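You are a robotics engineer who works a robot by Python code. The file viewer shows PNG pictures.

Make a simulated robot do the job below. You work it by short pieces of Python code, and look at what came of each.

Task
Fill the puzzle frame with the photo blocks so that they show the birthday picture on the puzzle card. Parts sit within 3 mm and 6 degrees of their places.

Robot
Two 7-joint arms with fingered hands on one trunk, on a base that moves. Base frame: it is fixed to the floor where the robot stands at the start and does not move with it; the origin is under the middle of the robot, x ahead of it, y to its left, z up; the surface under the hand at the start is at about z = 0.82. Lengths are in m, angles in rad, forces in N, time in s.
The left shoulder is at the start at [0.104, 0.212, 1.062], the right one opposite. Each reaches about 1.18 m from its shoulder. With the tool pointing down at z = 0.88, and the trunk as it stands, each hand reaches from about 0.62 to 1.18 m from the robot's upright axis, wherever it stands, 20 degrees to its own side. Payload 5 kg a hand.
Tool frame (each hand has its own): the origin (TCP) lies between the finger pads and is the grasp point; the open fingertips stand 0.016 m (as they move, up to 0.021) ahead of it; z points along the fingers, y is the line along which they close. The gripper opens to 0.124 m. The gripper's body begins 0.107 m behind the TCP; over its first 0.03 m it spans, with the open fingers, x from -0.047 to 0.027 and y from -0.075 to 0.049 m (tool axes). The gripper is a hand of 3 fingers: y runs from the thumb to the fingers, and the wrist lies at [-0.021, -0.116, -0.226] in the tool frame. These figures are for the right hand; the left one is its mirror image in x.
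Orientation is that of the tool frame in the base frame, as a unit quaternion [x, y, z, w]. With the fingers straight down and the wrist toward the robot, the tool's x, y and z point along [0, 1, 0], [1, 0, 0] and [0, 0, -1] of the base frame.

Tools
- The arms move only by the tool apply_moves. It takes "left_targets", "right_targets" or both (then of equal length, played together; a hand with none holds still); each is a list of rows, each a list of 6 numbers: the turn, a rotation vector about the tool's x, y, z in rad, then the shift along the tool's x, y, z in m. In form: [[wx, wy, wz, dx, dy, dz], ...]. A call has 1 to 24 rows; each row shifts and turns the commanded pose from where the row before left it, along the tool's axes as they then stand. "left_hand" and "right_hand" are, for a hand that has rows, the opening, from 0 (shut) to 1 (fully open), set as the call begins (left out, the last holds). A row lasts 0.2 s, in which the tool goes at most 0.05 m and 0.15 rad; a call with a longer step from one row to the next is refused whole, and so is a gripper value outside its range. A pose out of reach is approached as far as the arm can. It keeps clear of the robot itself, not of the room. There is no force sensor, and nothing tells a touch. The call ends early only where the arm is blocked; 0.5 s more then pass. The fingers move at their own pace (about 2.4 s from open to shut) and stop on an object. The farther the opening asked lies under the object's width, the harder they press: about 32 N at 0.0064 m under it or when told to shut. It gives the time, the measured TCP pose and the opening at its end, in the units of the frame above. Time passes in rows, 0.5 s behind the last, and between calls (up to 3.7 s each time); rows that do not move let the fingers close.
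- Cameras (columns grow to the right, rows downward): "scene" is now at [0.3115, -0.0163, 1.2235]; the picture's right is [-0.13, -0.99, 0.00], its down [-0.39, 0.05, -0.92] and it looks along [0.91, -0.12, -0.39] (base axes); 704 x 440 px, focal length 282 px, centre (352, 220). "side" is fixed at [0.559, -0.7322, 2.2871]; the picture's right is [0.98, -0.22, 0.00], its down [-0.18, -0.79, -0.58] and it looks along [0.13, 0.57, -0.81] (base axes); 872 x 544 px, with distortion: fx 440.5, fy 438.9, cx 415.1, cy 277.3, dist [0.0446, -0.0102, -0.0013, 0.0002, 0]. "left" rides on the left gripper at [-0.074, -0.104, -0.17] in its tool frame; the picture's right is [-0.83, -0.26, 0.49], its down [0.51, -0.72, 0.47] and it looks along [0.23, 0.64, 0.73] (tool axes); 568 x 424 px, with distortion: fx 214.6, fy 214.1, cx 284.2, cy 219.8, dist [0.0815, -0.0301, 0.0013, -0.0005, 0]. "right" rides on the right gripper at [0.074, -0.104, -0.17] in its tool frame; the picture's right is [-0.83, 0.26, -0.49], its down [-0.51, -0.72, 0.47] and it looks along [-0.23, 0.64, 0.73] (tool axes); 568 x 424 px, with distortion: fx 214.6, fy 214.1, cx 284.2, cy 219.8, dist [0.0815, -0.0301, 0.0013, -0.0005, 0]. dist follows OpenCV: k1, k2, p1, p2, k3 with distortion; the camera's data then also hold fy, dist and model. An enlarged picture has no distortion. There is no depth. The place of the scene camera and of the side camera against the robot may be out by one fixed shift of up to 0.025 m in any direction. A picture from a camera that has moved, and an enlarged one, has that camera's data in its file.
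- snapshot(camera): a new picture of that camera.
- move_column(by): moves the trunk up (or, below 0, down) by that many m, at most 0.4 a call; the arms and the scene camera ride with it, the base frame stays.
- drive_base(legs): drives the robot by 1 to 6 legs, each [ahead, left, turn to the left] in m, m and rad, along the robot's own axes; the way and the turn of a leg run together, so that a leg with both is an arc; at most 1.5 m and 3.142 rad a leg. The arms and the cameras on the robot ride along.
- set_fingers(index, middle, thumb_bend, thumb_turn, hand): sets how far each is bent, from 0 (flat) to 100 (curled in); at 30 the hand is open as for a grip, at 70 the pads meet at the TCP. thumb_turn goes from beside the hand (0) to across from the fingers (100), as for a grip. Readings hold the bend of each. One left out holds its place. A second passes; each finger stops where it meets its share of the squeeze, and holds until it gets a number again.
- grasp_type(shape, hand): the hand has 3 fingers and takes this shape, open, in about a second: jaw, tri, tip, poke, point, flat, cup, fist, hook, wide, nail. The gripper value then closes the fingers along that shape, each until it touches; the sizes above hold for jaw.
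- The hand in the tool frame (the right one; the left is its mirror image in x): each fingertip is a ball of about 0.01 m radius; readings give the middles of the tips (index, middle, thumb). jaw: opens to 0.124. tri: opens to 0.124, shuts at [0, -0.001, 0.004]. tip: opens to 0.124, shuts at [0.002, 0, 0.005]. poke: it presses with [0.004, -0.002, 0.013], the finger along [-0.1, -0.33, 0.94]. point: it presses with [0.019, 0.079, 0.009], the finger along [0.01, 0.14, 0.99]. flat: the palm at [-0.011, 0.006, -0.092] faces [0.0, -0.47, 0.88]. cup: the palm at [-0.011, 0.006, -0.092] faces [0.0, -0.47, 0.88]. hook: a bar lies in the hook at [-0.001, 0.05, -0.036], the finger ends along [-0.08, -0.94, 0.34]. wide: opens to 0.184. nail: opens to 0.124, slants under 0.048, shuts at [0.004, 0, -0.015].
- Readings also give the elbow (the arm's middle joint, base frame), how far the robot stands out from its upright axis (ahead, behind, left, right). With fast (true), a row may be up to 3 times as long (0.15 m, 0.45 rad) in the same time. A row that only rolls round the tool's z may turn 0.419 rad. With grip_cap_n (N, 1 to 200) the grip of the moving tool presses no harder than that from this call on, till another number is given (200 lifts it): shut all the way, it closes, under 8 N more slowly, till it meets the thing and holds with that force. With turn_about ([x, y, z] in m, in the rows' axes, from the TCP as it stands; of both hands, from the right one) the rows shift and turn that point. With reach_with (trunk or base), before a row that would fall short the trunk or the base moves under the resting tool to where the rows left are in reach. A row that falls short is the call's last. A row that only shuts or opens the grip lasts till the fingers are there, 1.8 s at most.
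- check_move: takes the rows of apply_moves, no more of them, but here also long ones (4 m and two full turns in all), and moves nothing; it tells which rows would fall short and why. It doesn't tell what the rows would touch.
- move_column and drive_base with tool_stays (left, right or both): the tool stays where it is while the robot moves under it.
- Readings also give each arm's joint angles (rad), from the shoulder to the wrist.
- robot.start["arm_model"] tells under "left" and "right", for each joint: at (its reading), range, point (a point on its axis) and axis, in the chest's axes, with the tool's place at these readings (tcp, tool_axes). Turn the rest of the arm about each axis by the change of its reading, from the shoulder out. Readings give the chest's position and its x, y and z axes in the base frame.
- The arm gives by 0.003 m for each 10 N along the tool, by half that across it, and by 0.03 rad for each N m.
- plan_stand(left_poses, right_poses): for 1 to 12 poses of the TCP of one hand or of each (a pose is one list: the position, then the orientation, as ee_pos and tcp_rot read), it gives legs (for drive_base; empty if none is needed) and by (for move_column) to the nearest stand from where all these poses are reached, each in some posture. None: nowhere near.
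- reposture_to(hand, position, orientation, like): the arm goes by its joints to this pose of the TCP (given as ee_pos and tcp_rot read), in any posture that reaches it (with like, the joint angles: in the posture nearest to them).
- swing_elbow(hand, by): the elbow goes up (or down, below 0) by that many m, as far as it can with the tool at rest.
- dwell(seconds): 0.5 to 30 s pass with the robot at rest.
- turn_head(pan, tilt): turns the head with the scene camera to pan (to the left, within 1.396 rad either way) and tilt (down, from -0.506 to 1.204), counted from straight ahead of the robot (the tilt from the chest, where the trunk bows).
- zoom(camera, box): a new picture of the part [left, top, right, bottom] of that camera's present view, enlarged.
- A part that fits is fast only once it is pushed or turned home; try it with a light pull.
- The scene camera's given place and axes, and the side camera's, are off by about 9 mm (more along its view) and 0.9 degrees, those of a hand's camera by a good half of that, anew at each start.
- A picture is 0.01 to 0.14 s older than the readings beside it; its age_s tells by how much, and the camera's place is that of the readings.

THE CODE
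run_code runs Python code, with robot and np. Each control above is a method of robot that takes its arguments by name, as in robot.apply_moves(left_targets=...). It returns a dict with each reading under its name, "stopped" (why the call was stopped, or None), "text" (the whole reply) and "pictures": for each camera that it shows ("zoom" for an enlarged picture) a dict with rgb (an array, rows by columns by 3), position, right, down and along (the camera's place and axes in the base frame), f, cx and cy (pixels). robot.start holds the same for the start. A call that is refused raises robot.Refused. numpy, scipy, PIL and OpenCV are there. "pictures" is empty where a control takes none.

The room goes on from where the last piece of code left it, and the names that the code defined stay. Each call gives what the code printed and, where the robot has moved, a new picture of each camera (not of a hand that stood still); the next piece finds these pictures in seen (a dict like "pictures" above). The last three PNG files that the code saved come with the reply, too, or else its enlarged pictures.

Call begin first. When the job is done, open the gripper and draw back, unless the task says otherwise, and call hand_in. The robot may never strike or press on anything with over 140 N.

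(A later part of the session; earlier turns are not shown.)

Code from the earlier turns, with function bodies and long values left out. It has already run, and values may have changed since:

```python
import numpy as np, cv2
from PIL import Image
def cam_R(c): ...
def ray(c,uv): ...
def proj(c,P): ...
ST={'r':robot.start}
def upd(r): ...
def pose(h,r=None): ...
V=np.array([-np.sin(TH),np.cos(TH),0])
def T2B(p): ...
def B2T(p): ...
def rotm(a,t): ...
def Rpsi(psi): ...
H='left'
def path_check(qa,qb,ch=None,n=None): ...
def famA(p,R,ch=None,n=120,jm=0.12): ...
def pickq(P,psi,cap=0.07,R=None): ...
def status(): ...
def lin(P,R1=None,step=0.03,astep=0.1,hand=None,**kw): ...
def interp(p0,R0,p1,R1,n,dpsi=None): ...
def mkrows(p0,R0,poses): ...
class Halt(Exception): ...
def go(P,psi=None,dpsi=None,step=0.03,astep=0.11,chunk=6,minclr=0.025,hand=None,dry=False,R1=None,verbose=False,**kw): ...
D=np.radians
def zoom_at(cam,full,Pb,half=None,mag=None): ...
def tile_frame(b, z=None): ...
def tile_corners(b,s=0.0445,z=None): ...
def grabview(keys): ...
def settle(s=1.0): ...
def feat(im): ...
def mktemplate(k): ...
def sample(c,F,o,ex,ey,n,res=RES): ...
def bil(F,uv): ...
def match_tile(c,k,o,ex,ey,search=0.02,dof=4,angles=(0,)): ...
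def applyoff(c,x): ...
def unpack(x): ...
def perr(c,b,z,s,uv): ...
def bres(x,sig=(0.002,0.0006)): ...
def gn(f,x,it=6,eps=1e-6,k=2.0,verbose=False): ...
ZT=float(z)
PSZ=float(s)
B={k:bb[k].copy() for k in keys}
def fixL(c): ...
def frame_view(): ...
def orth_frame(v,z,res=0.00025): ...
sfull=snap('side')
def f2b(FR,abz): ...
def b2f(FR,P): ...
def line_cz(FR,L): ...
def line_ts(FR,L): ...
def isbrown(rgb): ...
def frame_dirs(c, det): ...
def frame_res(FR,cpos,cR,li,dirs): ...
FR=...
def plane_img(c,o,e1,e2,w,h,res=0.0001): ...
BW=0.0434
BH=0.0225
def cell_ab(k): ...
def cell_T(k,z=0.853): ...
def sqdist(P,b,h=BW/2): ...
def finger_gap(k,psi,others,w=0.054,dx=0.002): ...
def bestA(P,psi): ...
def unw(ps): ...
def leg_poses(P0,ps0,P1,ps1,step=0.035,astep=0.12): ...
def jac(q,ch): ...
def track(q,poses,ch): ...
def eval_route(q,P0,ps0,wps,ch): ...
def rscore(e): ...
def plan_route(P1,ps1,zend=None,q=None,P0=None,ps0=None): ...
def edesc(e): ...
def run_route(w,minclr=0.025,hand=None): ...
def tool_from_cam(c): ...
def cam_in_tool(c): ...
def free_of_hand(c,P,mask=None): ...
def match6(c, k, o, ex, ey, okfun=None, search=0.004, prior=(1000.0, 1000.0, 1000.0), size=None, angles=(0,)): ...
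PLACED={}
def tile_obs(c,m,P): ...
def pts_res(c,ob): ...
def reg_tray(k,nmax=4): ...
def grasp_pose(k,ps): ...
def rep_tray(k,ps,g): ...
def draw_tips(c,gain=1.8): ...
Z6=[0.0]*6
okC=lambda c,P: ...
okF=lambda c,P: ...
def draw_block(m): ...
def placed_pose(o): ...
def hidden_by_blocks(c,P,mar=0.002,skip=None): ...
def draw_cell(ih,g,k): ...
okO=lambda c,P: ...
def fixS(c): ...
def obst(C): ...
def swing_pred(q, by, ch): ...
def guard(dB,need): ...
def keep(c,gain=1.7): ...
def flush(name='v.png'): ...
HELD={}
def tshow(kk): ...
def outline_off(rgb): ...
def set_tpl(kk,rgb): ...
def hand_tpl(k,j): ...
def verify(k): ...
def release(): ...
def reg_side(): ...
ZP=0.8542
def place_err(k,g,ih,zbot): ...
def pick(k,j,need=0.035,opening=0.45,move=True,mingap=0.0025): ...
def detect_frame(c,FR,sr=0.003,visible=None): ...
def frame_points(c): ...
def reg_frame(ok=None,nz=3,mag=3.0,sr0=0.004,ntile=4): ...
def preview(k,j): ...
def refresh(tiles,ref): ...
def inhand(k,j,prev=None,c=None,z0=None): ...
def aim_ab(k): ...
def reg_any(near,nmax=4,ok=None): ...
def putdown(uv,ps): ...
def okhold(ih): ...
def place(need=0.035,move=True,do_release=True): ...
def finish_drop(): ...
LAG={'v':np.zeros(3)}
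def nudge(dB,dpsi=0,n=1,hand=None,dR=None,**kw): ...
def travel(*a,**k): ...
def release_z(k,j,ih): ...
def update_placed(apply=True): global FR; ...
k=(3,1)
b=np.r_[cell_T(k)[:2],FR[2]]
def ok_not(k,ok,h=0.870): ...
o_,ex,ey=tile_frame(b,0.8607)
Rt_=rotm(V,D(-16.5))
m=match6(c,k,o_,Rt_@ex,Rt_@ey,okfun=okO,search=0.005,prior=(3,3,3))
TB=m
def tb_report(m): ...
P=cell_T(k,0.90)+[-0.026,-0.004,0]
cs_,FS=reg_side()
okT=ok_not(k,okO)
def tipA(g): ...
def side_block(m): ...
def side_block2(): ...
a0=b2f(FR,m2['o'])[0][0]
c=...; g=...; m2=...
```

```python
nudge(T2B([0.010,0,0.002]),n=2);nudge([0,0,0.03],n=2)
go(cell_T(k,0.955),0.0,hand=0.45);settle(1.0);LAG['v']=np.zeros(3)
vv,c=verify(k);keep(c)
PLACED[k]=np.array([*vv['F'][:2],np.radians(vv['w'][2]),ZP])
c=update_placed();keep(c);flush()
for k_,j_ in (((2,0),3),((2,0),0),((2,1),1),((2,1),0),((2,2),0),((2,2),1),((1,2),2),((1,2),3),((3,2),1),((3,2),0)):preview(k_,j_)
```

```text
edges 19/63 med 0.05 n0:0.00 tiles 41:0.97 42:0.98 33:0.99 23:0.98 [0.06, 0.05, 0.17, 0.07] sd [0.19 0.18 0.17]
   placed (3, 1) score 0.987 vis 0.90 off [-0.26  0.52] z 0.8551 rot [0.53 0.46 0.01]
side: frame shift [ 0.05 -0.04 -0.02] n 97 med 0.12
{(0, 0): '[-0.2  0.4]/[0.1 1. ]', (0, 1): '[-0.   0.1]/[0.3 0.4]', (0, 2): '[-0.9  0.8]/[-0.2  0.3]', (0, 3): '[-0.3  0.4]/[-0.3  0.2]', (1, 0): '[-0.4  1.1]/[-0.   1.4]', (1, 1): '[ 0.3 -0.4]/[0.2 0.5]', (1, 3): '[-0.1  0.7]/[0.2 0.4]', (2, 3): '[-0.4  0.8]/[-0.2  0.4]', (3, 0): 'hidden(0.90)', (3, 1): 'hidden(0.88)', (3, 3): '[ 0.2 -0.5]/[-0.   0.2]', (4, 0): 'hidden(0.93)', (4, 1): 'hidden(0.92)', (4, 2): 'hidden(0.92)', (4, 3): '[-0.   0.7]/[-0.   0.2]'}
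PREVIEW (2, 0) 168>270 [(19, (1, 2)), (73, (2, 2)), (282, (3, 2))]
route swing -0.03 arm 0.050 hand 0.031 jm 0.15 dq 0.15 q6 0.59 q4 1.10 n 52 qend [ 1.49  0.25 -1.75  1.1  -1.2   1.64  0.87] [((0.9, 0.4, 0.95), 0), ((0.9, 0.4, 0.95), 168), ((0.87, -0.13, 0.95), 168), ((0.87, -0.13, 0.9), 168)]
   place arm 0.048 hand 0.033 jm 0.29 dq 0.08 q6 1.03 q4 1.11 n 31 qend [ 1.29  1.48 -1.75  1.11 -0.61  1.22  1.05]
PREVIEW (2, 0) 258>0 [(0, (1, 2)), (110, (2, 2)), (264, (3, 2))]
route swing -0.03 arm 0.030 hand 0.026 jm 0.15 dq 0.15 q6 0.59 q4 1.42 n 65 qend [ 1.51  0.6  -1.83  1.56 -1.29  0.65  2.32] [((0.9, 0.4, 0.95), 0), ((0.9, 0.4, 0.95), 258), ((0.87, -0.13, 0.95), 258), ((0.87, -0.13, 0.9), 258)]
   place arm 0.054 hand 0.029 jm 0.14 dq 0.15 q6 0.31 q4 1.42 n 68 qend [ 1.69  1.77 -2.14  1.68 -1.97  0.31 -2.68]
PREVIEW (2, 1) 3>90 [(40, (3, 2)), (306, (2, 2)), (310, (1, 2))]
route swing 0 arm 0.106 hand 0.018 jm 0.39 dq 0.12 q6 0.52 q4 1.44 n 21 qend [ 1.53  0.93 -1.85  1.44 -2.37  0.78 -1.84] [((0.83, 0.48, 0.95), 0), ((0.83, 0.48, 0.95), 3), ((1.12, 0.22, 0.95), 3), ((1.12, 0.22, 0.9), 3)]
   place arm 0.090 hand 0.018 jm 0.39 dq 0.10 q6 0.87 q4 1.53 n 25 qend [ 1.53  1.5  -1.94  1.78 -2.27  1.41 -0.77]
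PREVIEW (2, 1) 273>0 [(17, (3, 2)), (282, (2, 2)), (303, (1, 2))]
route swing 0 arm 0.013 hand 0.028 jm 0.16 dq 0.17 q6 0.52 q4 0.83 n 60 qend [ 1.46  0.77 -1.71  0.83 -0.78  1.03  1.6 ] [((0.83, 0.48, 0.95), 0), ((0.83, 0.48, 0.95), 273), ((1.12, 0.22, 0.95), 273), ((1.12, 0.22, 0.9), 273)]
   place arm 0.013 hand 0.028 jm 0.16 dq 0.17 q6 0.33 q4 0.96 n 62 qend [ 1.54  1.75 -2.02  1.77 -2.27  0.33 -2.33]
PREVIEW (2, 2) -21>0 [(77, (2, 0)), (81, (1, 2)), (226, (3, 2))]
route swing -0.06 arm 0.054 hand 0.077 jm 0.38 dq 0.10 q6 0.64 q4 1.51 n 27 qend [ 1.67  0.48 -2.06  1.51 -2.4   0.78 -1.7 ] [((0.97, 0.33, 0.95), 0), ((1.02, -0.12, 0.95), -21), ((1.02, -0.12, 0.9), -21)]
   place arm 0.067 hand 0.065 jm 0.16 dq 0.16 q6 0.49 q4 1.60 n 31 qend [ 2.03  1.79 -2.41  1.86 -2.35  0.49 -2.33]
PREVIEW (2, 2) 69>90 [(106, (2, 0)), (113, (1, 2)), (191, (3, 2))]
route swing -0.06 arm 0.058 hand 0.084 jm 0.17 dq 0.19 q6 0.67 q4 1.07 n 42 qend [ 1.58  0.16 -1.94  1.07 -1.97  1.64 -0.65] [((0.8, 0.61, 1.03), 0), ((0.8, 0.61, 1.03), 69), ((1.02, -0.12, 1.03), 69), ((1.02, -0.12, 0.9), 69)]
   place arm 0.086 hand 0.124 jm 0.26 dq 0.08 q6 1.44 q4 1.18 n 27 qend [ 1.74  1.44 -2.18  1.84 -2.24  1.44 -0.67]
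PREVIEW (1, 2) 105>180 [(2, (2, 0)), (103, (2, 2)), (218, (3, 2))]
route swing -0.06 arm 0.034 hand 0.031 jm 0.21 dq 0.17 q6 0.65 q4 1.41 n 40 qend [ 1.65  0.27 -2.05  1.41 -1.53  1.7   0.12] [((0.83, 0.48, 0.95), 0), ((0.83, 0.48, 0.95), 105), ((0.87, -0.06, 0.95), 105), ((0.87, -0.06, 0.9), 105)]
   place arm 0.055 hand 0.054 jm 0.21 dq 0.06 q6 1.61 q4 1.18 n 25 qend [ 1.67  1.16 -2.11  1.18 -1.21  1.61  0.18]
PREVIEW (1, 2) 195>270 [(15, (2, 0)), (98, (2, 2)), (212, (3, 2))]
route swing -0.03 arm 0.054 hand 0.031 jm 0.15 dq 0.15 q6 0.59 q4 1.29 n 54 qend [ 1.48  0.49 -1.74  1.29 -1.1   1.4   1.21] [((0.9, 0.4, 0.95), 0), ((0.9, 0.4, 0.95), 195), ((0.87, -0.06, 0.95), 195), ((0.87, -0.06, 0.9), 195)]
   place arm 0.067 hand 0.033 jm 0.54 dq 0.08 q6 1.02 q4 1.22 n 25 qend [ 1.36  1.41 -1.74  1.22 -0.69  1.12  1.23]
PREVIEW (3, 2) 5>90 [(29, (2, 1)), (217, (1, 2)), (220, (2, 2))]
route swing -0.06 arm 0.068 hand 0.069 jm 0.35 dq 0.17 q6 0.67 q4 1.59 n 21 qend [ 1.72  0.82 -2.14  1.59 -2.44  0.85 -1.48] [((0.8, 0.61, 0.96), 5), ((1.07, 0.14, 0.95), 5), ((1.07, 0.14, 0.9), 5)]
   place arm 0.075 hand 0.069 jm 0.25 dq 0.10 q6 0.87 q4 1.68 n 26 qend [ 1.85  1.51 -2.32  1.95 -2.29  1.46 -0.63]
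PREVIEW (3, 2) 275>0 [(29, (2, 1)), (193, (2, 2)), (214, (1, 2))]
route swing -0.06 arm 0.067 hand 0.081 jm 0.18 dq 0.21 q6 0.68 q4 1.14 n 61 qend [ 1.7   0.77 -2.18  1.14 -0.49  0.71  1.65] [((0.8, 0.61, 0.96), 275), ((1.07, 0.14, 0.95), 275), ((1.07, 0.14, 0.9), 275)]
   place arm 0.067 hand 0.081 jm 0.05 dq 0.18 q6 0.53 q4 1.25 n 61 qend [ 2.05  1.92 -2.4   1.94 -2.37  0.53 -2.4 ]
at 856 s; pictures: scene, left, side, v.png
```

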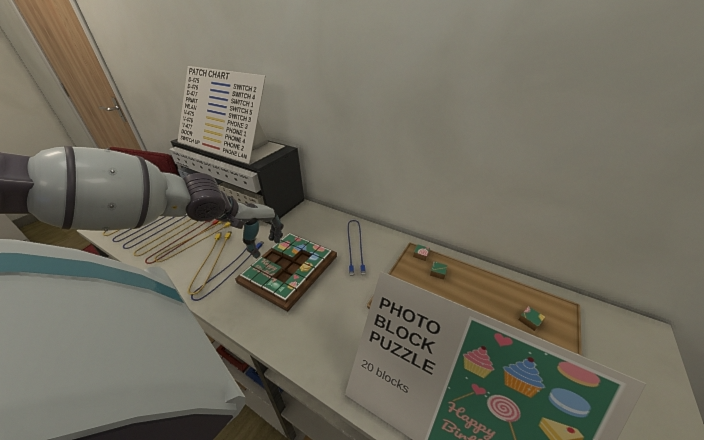

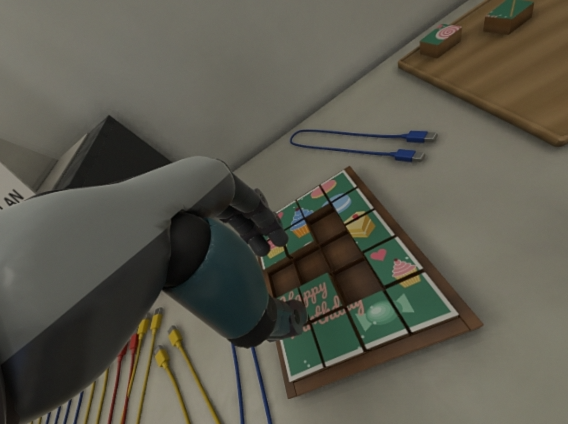

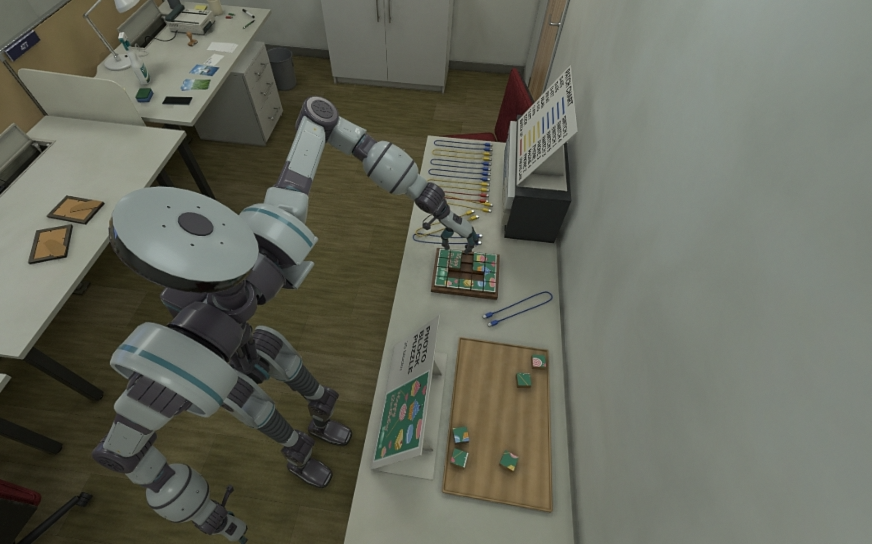

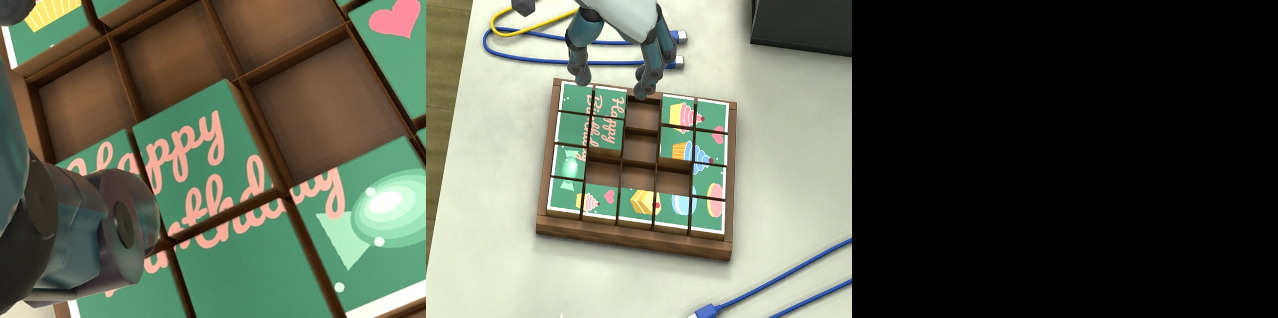

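```python
try:
    pick((2,0),3,need=0.028);place(need=0.028)
finally: flush()
```

```text
PICK (2, 0) psi 168 gaps [(19, (1, 2)), (73, (2, 2)), (282, (3, 2))]
route swing -0.03 arm 0.051 hand 0.031 jm 0.15 dq 0.15 q6 0.59 q4 1.10 n 52 qend [ 1.49  0.25 -1.75  1.1  -1.2   1.64  0.87] [((0.9, 0.4, 0.95), 0), ((0.9, 0.4, 0.95), 168), ((0.88, -0.13, 0.95), 168), ((0.88, -0.13, 0.9), 168)]
  after swing arm 0.052 hand 0.031 jm 0.15 dq 0.15 q6 0.59 q4 1.10 n 52 qend [ 1.49  0.25 -1.76  1.1  -1.2   1.64  0.86]
20:0.99 12:1.00 rms 0.04 true-read [0.3 1.6 2.5] to go [ -1.   -1.8 -45.6] rot [-0.04 -0.14  0.15] tgt [ 0.0144 -0.0303]
20:0.99 12:0.99 rms 0.06 true-read [1.  1.5 1.6] to go [  0.6  -0.1 -20.4] rot [-0.03 -0.12  0.12] tgt [-0.0102 -0.0415]
20:0.99 12:0.99 rms 0.06 true-read [0.1 1.7 2. ] to go [ 1.   0.9 -1. ] rot [-0.21 -0.48  0.24] tgt [-0.0347 -0.0451]
20:0.99 12:0.99 rms 0.08 true-read [1.9 2.  2.4] to go [-0.   0.6 -1.2] rot [-0.19 -0.23 -0.31] tgt [-0.006  -0.0416]
20:0.99 12:0.99 rms 0.06 true-read [2.  2.  2.5] to go [ 0.4  0.5 -1.3] rot [-0.11 -0.13 -0.34] tgt [-0.0258 -0.0431]
Traceback (most recent call last):
  File "code79", line 3, in <module>
    pick((2,0),3,need=0.028);place(need=0.028)
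    ~~~~^^^^^^^^^^^^^^^^^^^^
  File "code54", line 33, in pick
    nudge(d*.8,n=2);settle(.5)
    ~~~~~^^^^^^^^^^
  File "code71", line 13, in nudge
    s='hand does not follow (lag %s mm); backed off'%(LAG['v']*1e3).round(1);LAG['v']=np.zeros(3);raise Halt(s)
                                                                                                  ^^^^^^^^^^^^^
Halt: hand does not follow (lag [ 2.6 -0.4 -4.9] mm); backed off
at 882 s; pictures: scene, left, side, 2165_zoom.png, 2169_zoom.png, 2170_zoom.png
```

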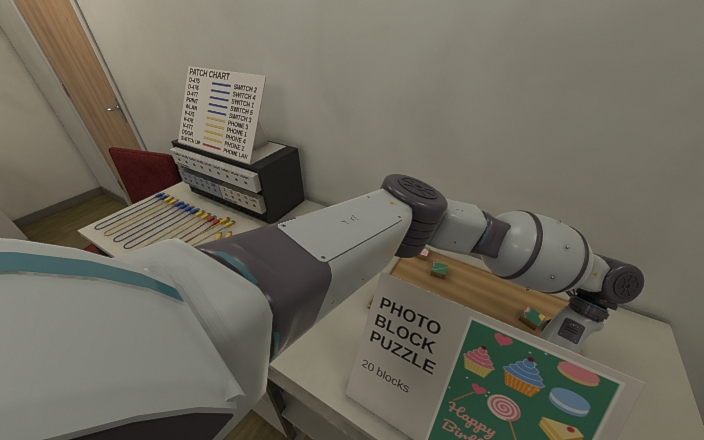

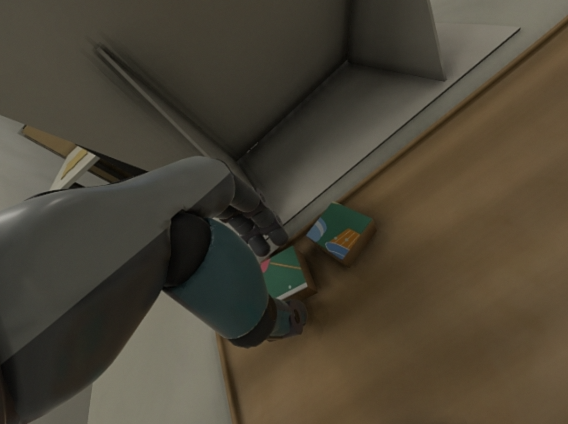

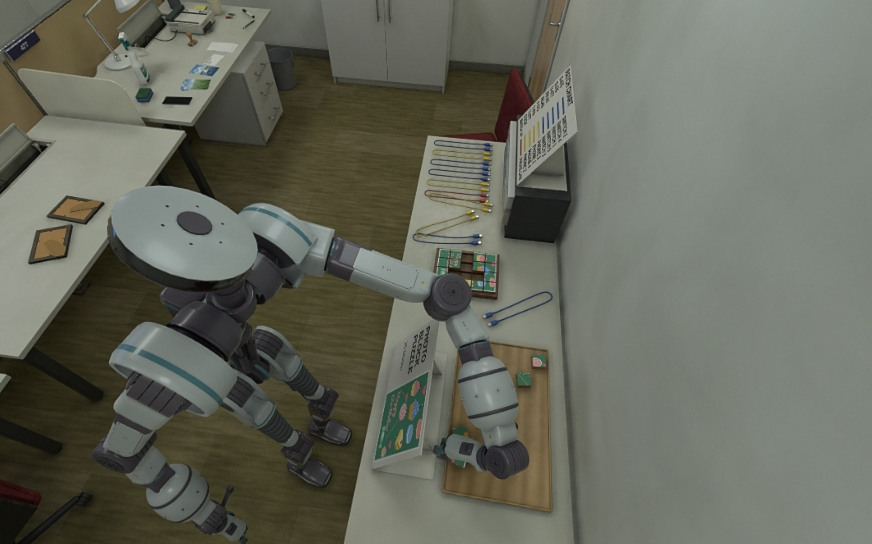

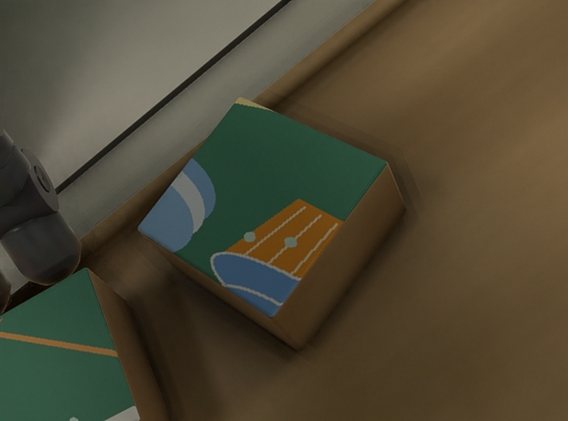

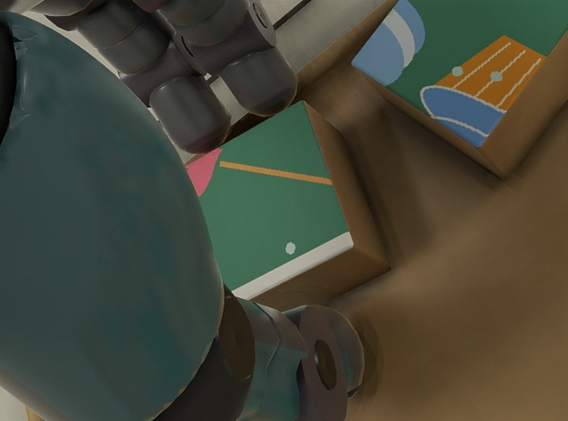

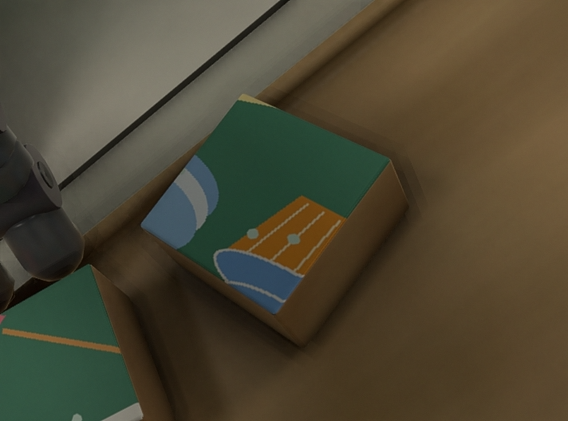

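```python
GZ=ZT+0.0003;status()
try:
    pick((2,0),3,need=0.028,move=False);place(need=0.028)
finally: flush()
```

```text
t=881.6 T [ 0.8723 -0.13    0.8543] psi 168.09 tilt 0.41 q [ 1.48   0.258 -1.737  1.115 -1.208  1.639  0.885] clr 0.050/0.028 w 0.0559 chest [0.2496 0.0215 1.3668]
PICK (2, 0) psi 168 gaps [(19, (1, 2)), (73, (2, 2)), (282, (3, 2))]
20:0.99 12:0.99 rms 0.06 true-read [0.2 1.5 1.4] to go [ 2.7 -0.1 -3.2] rot [ 0.04  0.2  -0.35] tgt [ 0.0002 -0.0373]
20:0.99 12:0.99 rms 0.05 true-read [1.1 2.1 1.9] to go [ -0.    0.  -20.7] rot [0.03 0.12 0.14] tgt [-0.0075 -0.0278]
20:0.99 12:0.99 rms 0.06 true-read [-0.4  1.2  3.2] to go [-0.  -0.  -0.1] rot [-0.13  0.16  0.2 ] tgt [-0.0156 -0.0425]
t=885.2 T [ 0.8758 -0.1296  0.8493] psi 167.73 tilt 0.16 q [ 1.477  0.25  -1.737  1.094 -1.211  1.648  0.866] clr 0.049/0.031 w 0.0559 chest [0.2495 0.0215 1.3668]
inhand 0.967 o [ 2.77 -1.27  0.32] rot [-0.6 -0.3  0.9] dz size 0.0 tips -0.4 w 38.2
inhand 0.978 o [ 2.75 -1.28  0.33] rot [-0.8 -0.4  1. ] dz size 0.1 tips -0.4 w 38.2
PLACE (2, 0) psi 270
route swing 0 arm 0.050 hand 0.033 jm 0.29 dq 0.08 q6 1.04 q4 1.11 n 31 qend [ 1.29  1.48 -1.75  1.11 -0.61  1.21  1.05] [((0.87, -0.13, 0.95), 168), ((0.97, 0.33, 0.95), 270), ((0.84, 0.65, 0.95), 270), ((0.84, 0.65, 0.9), 270)]
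inhand 0.973 o [ 2.89 -1.32  0.47] rot [-0.6 -0.   0.9] dz size 0.7 tips -0.1 w 38.1
   release at 0.8387 deep
   off a 1.21 b 0.24 z 0.8740 rot [0.5 0.2 0.4] | edges 41/35 med 0.05 n22:0.05 tiles 30:0.99 31:0.98 40:0.98 41:0.97 [0.06, 0.2, 0.07, 0.07] sd [0.12 0.16 0.3 ]
   off a -1.09 b 0.60 z 0.8581 rot [ 0.1 -0.1  0.4] | edges 44/23 med 0.04 n17:0.07 tiles 31:0.98 30:0.99 40:0.98 41:0.97 [0.19, 0.05, 0.05, 0.07] sd [0.09 0.15 0.29]
inhand 0.976 o [ 2.88 -1.33  0.47] rot [-0.5 -0.   0.8] dz size 0.7 tips -0.1 w 38.1
   off a -0.45 b 0.93 z 0.8456 rot [ 0.1 -0.1 -0.1] | edges 41/25 med 0.05 n19:0.08 tiles 30:0.99 40:0.98 31:0.98 41:0.97 [0.08, 0.05, 0.24, 0.08] sd [0.08 0.15 0.28]
   off a 0.12 b -0.04 z 0.8452 rot [ 0.1 -0.1 -0.1] | edges 32/21 med 0.07 n15:0.09 tiles 30:0.99 40:0.98 31:0.98 41:0.97 [0.07, 0.1, 0.21, 0.07] sd [0.08 0.16 0.29]
inhand 0.975 o [ 2.88 -1.32  0.49] rot [-0.6  0.   0.8] dz size 0.7 tips -0.1 w 38.1
   off a 0.43 b -0.25 z 0.8382 rot [ 0.1  0.  -0.1] | edges 34/32 med 0.09 n20:0.10 tiles 30:0.99 40:0.98 31:0.98 41:0.97 [0.08, 0.1, 0.27, 0.06] sd [0.07 0.15 0.27]
t=907.9 T [0.8444 0.6506 0.8604] psi -89.21 tilt 0.70 q [ 1.199  1.489 -1.632  1.133 -0.642  1.204  1.089] clr 0.054/0.087 w 0.0381 chest [0.2498 0.0221 1.3678]
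   edges 55/48 med 0.04 n36:0.01 tiles 30:0.98 31:0.99 40:0.98 41:0.97 [0.07, 0.08, 0.06, 0.04] sd [0.21 0.2  0.25]
   placed (2, 0) score 0.986 vis 0.90 off [ 0.16 -0.25] z 0.8530 rot [-1.19  0.49  0.43]
at 912 s; pictures: scene, left, side, v.png
```

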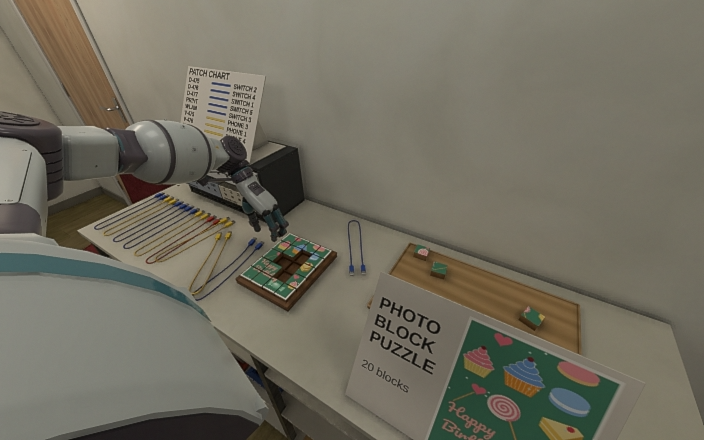

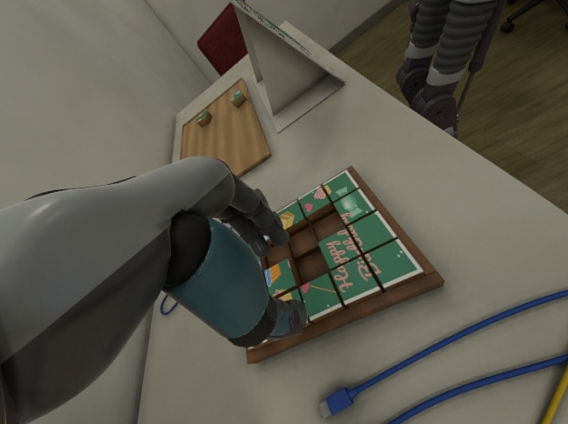

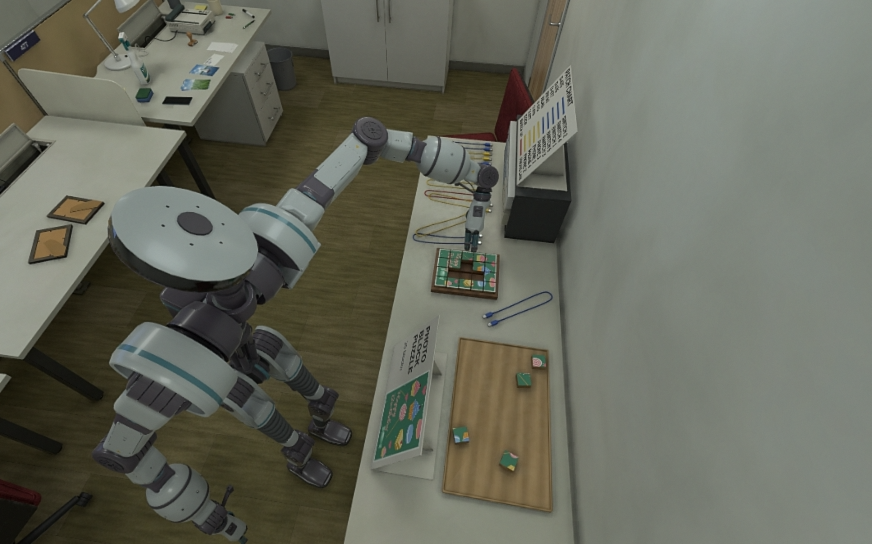

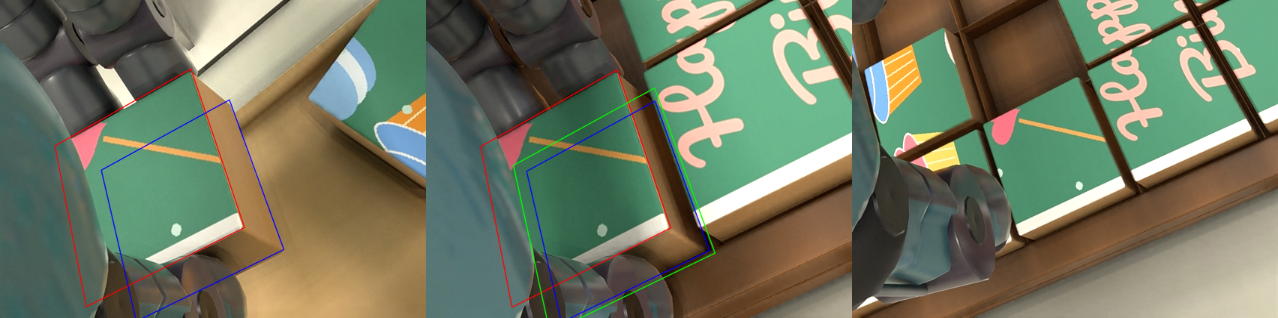

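```python
def survey_view():
    g=reg_frame(ok=okO,nz=6,mag=4.0,ntile=3);c0=fixL(g['full']);tiles=[]
    for o in sorted(PLACED):
        b,z=placed_pose(o)
        if not okO(g['c'],tile_corners(b,0.047,z)).all():continue
        c=applyoff(fixL(zoom_at('left',g['c'],tile_corners(b,0.065,z))),g['x']);m=match6(c,o,*tile_frame(b,z),okfun=okO,search=0.003,prior=(3,3,3))
        if m['score']>0.95:tiles.append((o,ray(c,m['uv'])@cam_R(c).T,m))
    vis=lambda c,P0:bool(okO(c,P0)[0] and not hidden_by_blocks(c,P0)[0]);L_,D_=[],[]
    for c in g['cs']:
        c2=applyoff(c,g['x']);det=[d for d in detect_frame(c2,FR,0.001,visible=vis) if d[3]!='n']
        if det:a_,b_=frame_dirs(c2,det);L_.append(a_);D_.append(b_)
    print(g['txt'],'| tiles',len(tiles),'edge pts',sum(len(l) for l in L_))
    return dict(c0=c0,x=g['x'],tiles=tiles,li=np.concatenate(L_),dd=np.concatenate(D_),full=g['full'])
def survey(psis=(270,180,90)):
    SV=[]
    for ps in psis:
        R=Rpsi(D(ps));P=B2T(f2b(FR,[0,0,1.01])[0]-R@np.array([-0.088,-0.029,0]))
        travel(P,D(ps),None,0.04);settle(1.0);SV.append(survey_view());keep(SV[-1]['full'],1.5)
    return SV
def solve_survey(SV,freez=False):
    ks=sorted({t[0] for v in SV for t in v['tiles']});nz=len(ks) if freez else 1
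    def f(x):
        out=[];zp=x[:nz];tp=x[nz:nz+3*len(ks)].reshape(-1,3);vv_=x[nz+3*len(ks):].reshape(-1,6)
        for v,xv in zip(SV,vv_):
            c=applyoff(v['c0'],xv);out+=[frame_res(FR,c['position'],cam_R(c),v['li'],v['dd'])/0.0003,xv/np.repeat([.003,.002],3)]
            for o,d,m in v['tiles']:
                i=ks.index(o);z=zp[i if freez else 0];T=B2T(f2b(FR,[*tp[i,:2],z])[0]);b=np.array([T[0],T[1],tp[i,2]+FR[2]])
                out.append(pts_res(c,(d,np.r_[[tile_frame(b,z)[0]],tile_corners(b,PSZ,z)])))
        return np.concatenate(out)
    x0=np.r_[[ZP]*nz,np.concatenate([PLACED[o][:3] for o in ks]),np.concatenate([v['x'] for v in SV])]
    x,rs,J=gn(f,x0,6,k=1.0);tp=x[nz:nz+3*len(ks)].reshape(-1,3)
    print('median resid',np.median(abs(rs)).round(2),'z',x[:nz].round(4))
    for i,o in enumerate(ks):print(o,'views',sum(t[0]==o for v in SV for t in v['tiles']),'off mm',((tp[i,:2]-cell_ab(o))*1e3).round(2),'yaw %.2f'%np.degrees(tp[i,2]),'change',((tp[i,:2]-PLACED[o][:2])*1e3).round(2),'z %.4f'%x[i if freez else 0])
    return ks,tp,x[:nz]
try:
    SV=survey();ks,tp,zp=solve_survey(SV)
finally: flush()
```

```text
route swing 0 arm 0.080 hand 0.095 jm 0.65 dq 0.05 q6 1.32 q4 1.25 n 5 qend [ 1.38  1.46 -1.42  1.26 -0.88  1.35  1.47] [((0.93, 0.55, 1.01), 270)]
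edges 61/67 med 0.04 n0:0.00 tiles 02:0.99 03:0.99 01:0.99 [0.02, 0.07, 0.29] sd [0.23 0.26 0.17] | tiles 14 edge pts 128
route swing 0 arm 0.080 hand 0.127 jm 0.09 dq 0.10 q6 1.39 q4 1.26 n 14 qend [ 1.43  1.42 -1.47  1.67 -1.33  1.92  0.53] [((0.97, 0.33, 0.95), 225), ((0.82, 0.49, 1.01), 180)]
edges 56/78 med 0.03 n0:0.00 tiles 33:0.99 23:0.99 43:0.98 [0.17, 0.11, 0.15] sd [0.22 0.25 0.21] | tiles 12 edge pts 134
route swing 0 arm 0.091 hand 0.139 jm 0.10 dq 0.09 q6 1.63 q4 1.60 n 21 qend [ 1.44  1.8  -1.61  2.12 -2.22  1.63 -0.9 ] [((0.83, 0.48, 0.95), 180), ((0.83, 0.48, 0.95), 90), ((0.76, 0.61, 1.01), 90)]
edges 83/78 med 0.03 n0:0.00 tiles 41:0.97 31:0.97 40:0.99 [0.06, 0.09, 0.04] sd [0.21 0.24 0.16] | tiles 14 edge pts 161
median resid 0.11 z [0.8546]
(0, 0) views 1 off mm [-0.3  -0.01] yaw -1.11 change [-0.11 -0.16] z 0.8546
(0, 1) views 2 off mm [ 0.05 -0.12] yaw 0.78 change [0.32 0.14] z 0.8546
(0, 2) views 2 off mm [-0.72  0.64] yaw 0.11 change [-0.11  0.1 ] z 0.8546
(0, 3) views 1 off mm [-0.21  0.53] yaw -0.01 change [-0.16  0.3 ] z 0.8546
(1, 0) views 3 off mm [-0.5   0.61] yaw -0.08 change [-0.1  -0.11] z 0.8546
(1, 1) views 3 off mm [ 0.21 -0.75] yaw 0.08 change [-0.06 -0.18] z 0.8546
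(1, 3) views 3 off mm [-0.24  0.56] yaw -0.43 change [-0.03  0.22] z 0.8546
(2, 0) views 3 off mm [ 0.08 -0.29] yaw 0.55 change [-0.08 -0.04] z 0.8546
(2, 3) views 3 off mm [-0.31  0.59] yaw -0.03 change [ 0.1 -0.1] z 0.8546
(3, 0) views 3 off mm [ 0.29 -0.5 ] yaw 0.09 change [-0.13  0.02] z 0.8546
(3, 1) views 3 off mm [-0.35  0.42] yaw -0.06 change [-0.09 -0.1 ] z 0.8546
(3, 3) views 3 off mm [ 0.09 -0.8 ] yaw -0.03 change [-0.09 -0.19] z 0.8546
(4, 0) views 2 off mm [ 0.04 -0.79] yaw 0.25 change [ 0.14 -0.09] z 0.8546
(4, 1) views 3 off mm [-0.53 -0.04] yaw -0.21 change [ 0.03 -0.14] z 0.8546
(4, 2) views 3 off mm [ 0.64 -0.  ] yaw -0.06 change [ 0.03 -0.17] z 0.8546
(4, 3) views 2 off mm [-0.04  0.41] yaw -0.18 change [-0.02 -0.19] z 0.8546
at 929 s; pictures: scene, left, side, v.png
```

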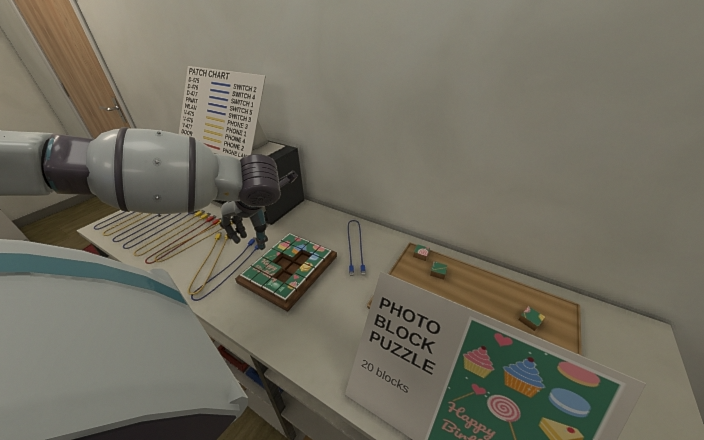

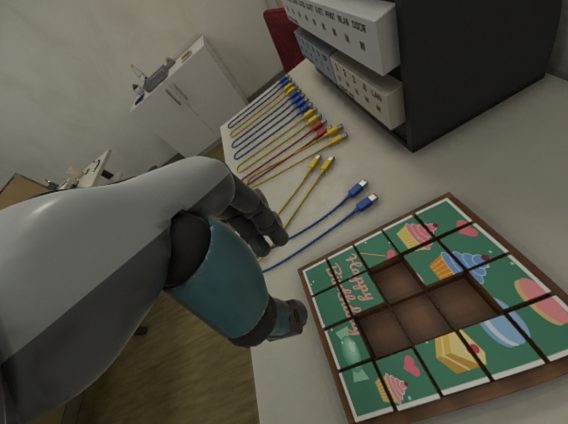

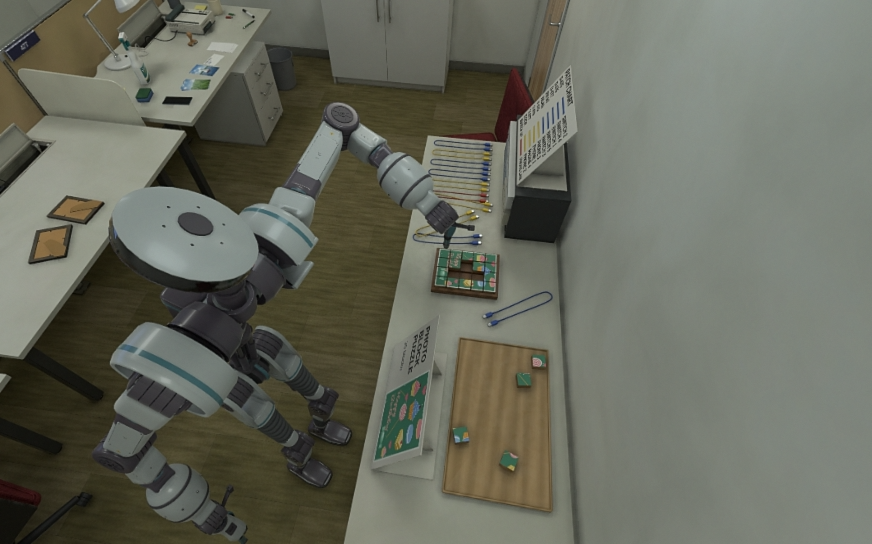

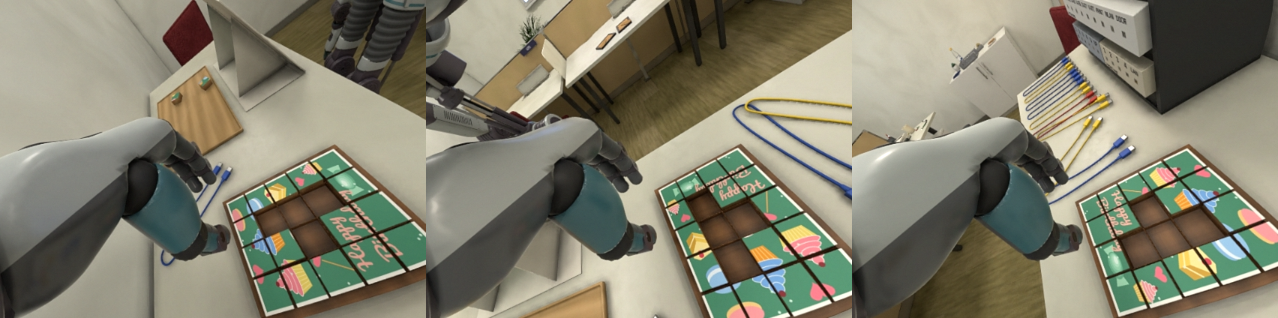

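```python
ZP=0.8546
for i,o in enumerate(ks):PLACED[o]=np.r_[tp[i],ZP]
k=(2,1);ps=unw(B[k][2]+np.pi/2)
travel([1.07,0.22,0.93],ps,None,0.04,hand=0.45);settle(1.0);status()
p,R=pose(H);c=fixS(zoom_at('side',fixS(sfull),np.array([p+[0,0,0.04]]),mag=6))
im=np.clip(c['rgb']*1.6,0,255).astype(np.uint8).copy()
for y_,col in((0.05,(0,255,0)),(0.06,(255,255,0)),(0.07,(255,0,0))):
    for x_ in (-0.01,0.015):
        uv=proj(c,[p+R@[x_,y_,z_] for z_ in(0.02,-0.13)]);cv2.line(im,tuple(uv[0].astype(int)),tuple(uv[1].astype(int)),col,1)
Image.fromarray(im).save('v.png')
```

```text
route swing 0 arm 0.078 hand 0.070 jm 0.38 dq 0.10 q6 0.99 q4 1.69 n 16 qend [ 1.48  1.07 -1.62  1.69 -2.39  0.99 -1.89] [((1.07, 0.22, 0.95), 3), ((1.07, 0.22, 0.93), 3)]
t=936.0 T [1.0705 0.2211 0.9288] psi 3.19 tilt 0.23 q [ 1.494  1.065 -1.655  1.689 -2.382  0.974 -1.885] clr 0.114/0.069 w 0.0546 chest [0.249  0.0225 1.3675]
at 936 s; pictures: scene, left, side, v.png
```

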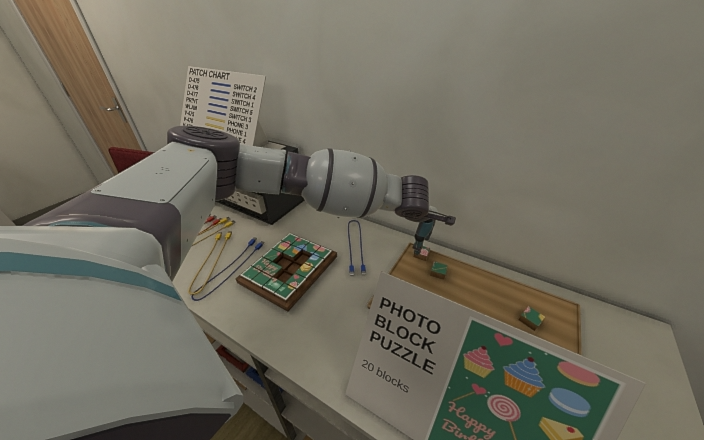

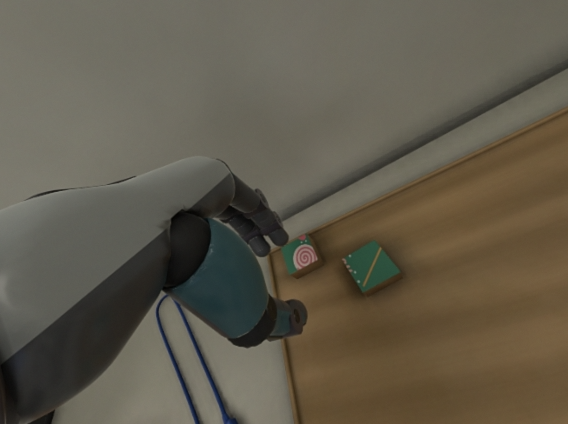

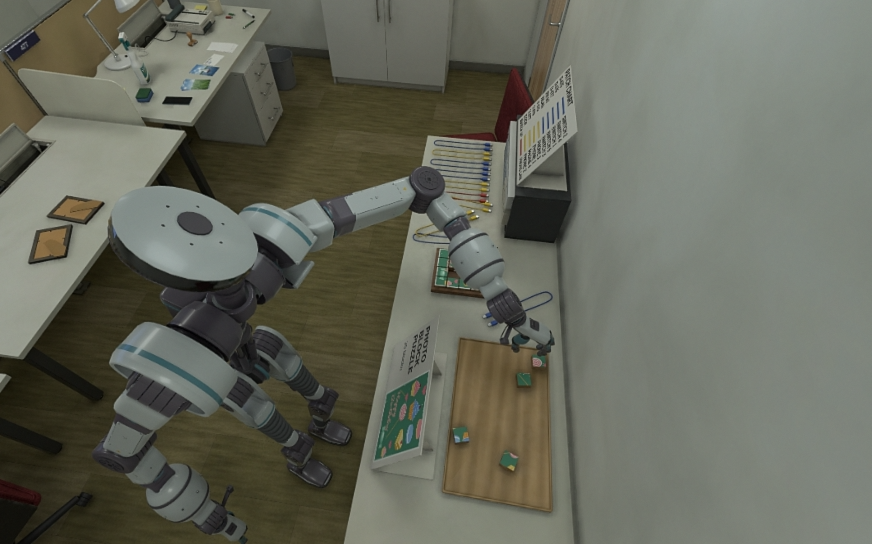

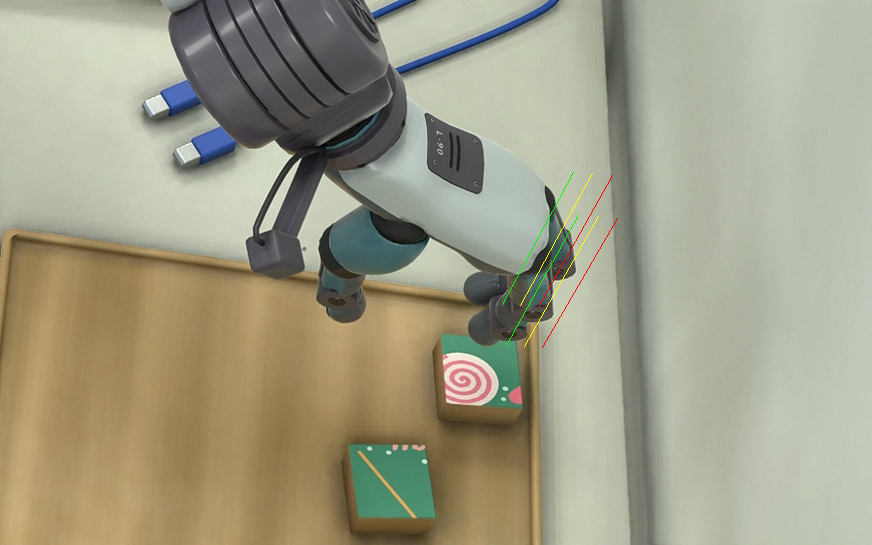

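```python
def align(zs,tol,ztol=0.0009,n=16):
    k,j=HELD['k'],HELD['j'];ih=HELD['ih']=inhand(k,j,prev=HELD['ih'])
    if not okhold(ih):raise Halt('block slipped')
    for it in range(n):
        g=reg_frame();d,dR,e,w=place_err(k,g,ih,zs)
        if max(abs(e[:2]))<tol and abs(w).max()<0.7 and abs(d[2])<ztol:
            ih2=inhand(k,j,prev=ih);same=np.linalg.norm(ih2['o'][:2]-ih['o'][:2])<0.0002;ih=HELD['ih']=ih2
            if same:return g
            continue
        nudge(d*(.7 if it==0 else .45),dR=dR if abs(w).max()>0.5 else None,n=2);settle(.5)
    raise Halt('could not align')
def ease(cap=2):
    r=upd(robot.apply_moves(left_targets=[Z6]*8,left_hand=0.0,grip_cap_n=cap));print('eased: w',r['left_grip_width'],r['left_fingertips'])
def release(op=0.45):
    k=HELD['k']
    upd(robot.apply_moves(left_targets=[Z6]*4,left_hand=op));LAG['v']=np.zeros(3)
    nudge([0,0,0.015],n=2);nudge([0,0,0.08],n=3,hand=0.45);settle(.6);LAG['v']=np.zeros(3)
    vv,c=verify(k);keep(c);HELD.clear()
    if vv is None:raise Halt('cannot see the placed block')
    PLACED[k]=np.array([*vv['F'][:2],np.radians(vv['w'][2]),ZP])
    if abs(vv['F'][2]-ZP)>0.003 or abs(vv['w'][:2]).max()>2.0 or abs(vv['F'][:2]-cell_ab(k)).max()>0.0016:raise Halt('block not seated')
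try:
    pick((2,1),1,need=0.015);place(need=0.015,do_release=False)
    ease(3);ih=HELD['ih']=inhand(k,1,prev=HELD['ih']);g=reg_frame();place_err(k,g,ih,0.85);keep(draw_cell(ih,g,k))
finally: flush()
```

```text
PICK (2, 1) psi 3 gaps [(40, (3, 2)), (306, (2, 2)), (310, (1, 2))]
route swing 0 arm 0.086 hand 0.018 jm 0.39 dq 0.08 q6 0.69 q4 1.43 n 29 qend [ 1.41  0.93 -1.67  1.43 -2.4   0.83 -1.91] [((1.07, 0.22, 0.95), 3), ((0.83, 0.48, 0.95), 3), ((0.83, 0.48, 0.95), 3), ((1.12, 0.22, 0.95), 3), ((1.12, 0.22, 0.9), 3)]
21:1.00 32:0.99 rms 0.44 true-read [-2.  -2.3  6.1] to go [  2.5   2.1 -48.8] rot [ 0.41  0.03 -0.49] tgt [ 0.3023 -0.2733]
21:1.00 32:0.99 rms 0.49 true-read [-3.  -2.6  4.2] to go [  1.8   0.1 -20.9] rot [ 0.33 -0.21 -0.07] tgt [ 0.3334 -0.259 ]
21:1.00 32:0.99 rms 0.54 true-read [-2.7 -2.8  5.7] to go [-0.   0.8 -1.9] rot [-0.03  0.21 -0.04] tgt [ 0.323  -0.2373]
21:1.00 32:0.99 rms 0.54 true-read [-2.7 -2.8  5.7] to go [ 0.   1.4 -2.2] rot [-0.1   0.41 -0.01] tgt [ 0.3157 -0.2321]
Traceback (most recent call last):
  File "code83", line 24, in <module>
    pick((2,1),1,need=0.015);place(need=0.015,do_release=False)
    ~~~~^^^^^^^^^^^^^^^^^^^^
  File "code54", line 33, in pick
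    nudge(d*.8,n=2);settle(.5)
    ~~~~~^^^^^^^^^^
  File "code71", line 13, in nudge
    s='hand does not follow (lag %s mm); backed off'%(LAG['v']*1e3).round(1);LAG['v']=np.zeros(3);raise Halt(s)
                                                                                                  ^^^^^^^^^^^^^
Halt: hand does not follow (lag [ 1.3  1.1 -5. ] mm); backed off
at 954 s; pictures: scene, left, side, 2370_zoom.png, 2374_zoom.png, 2375_zoom.png
```

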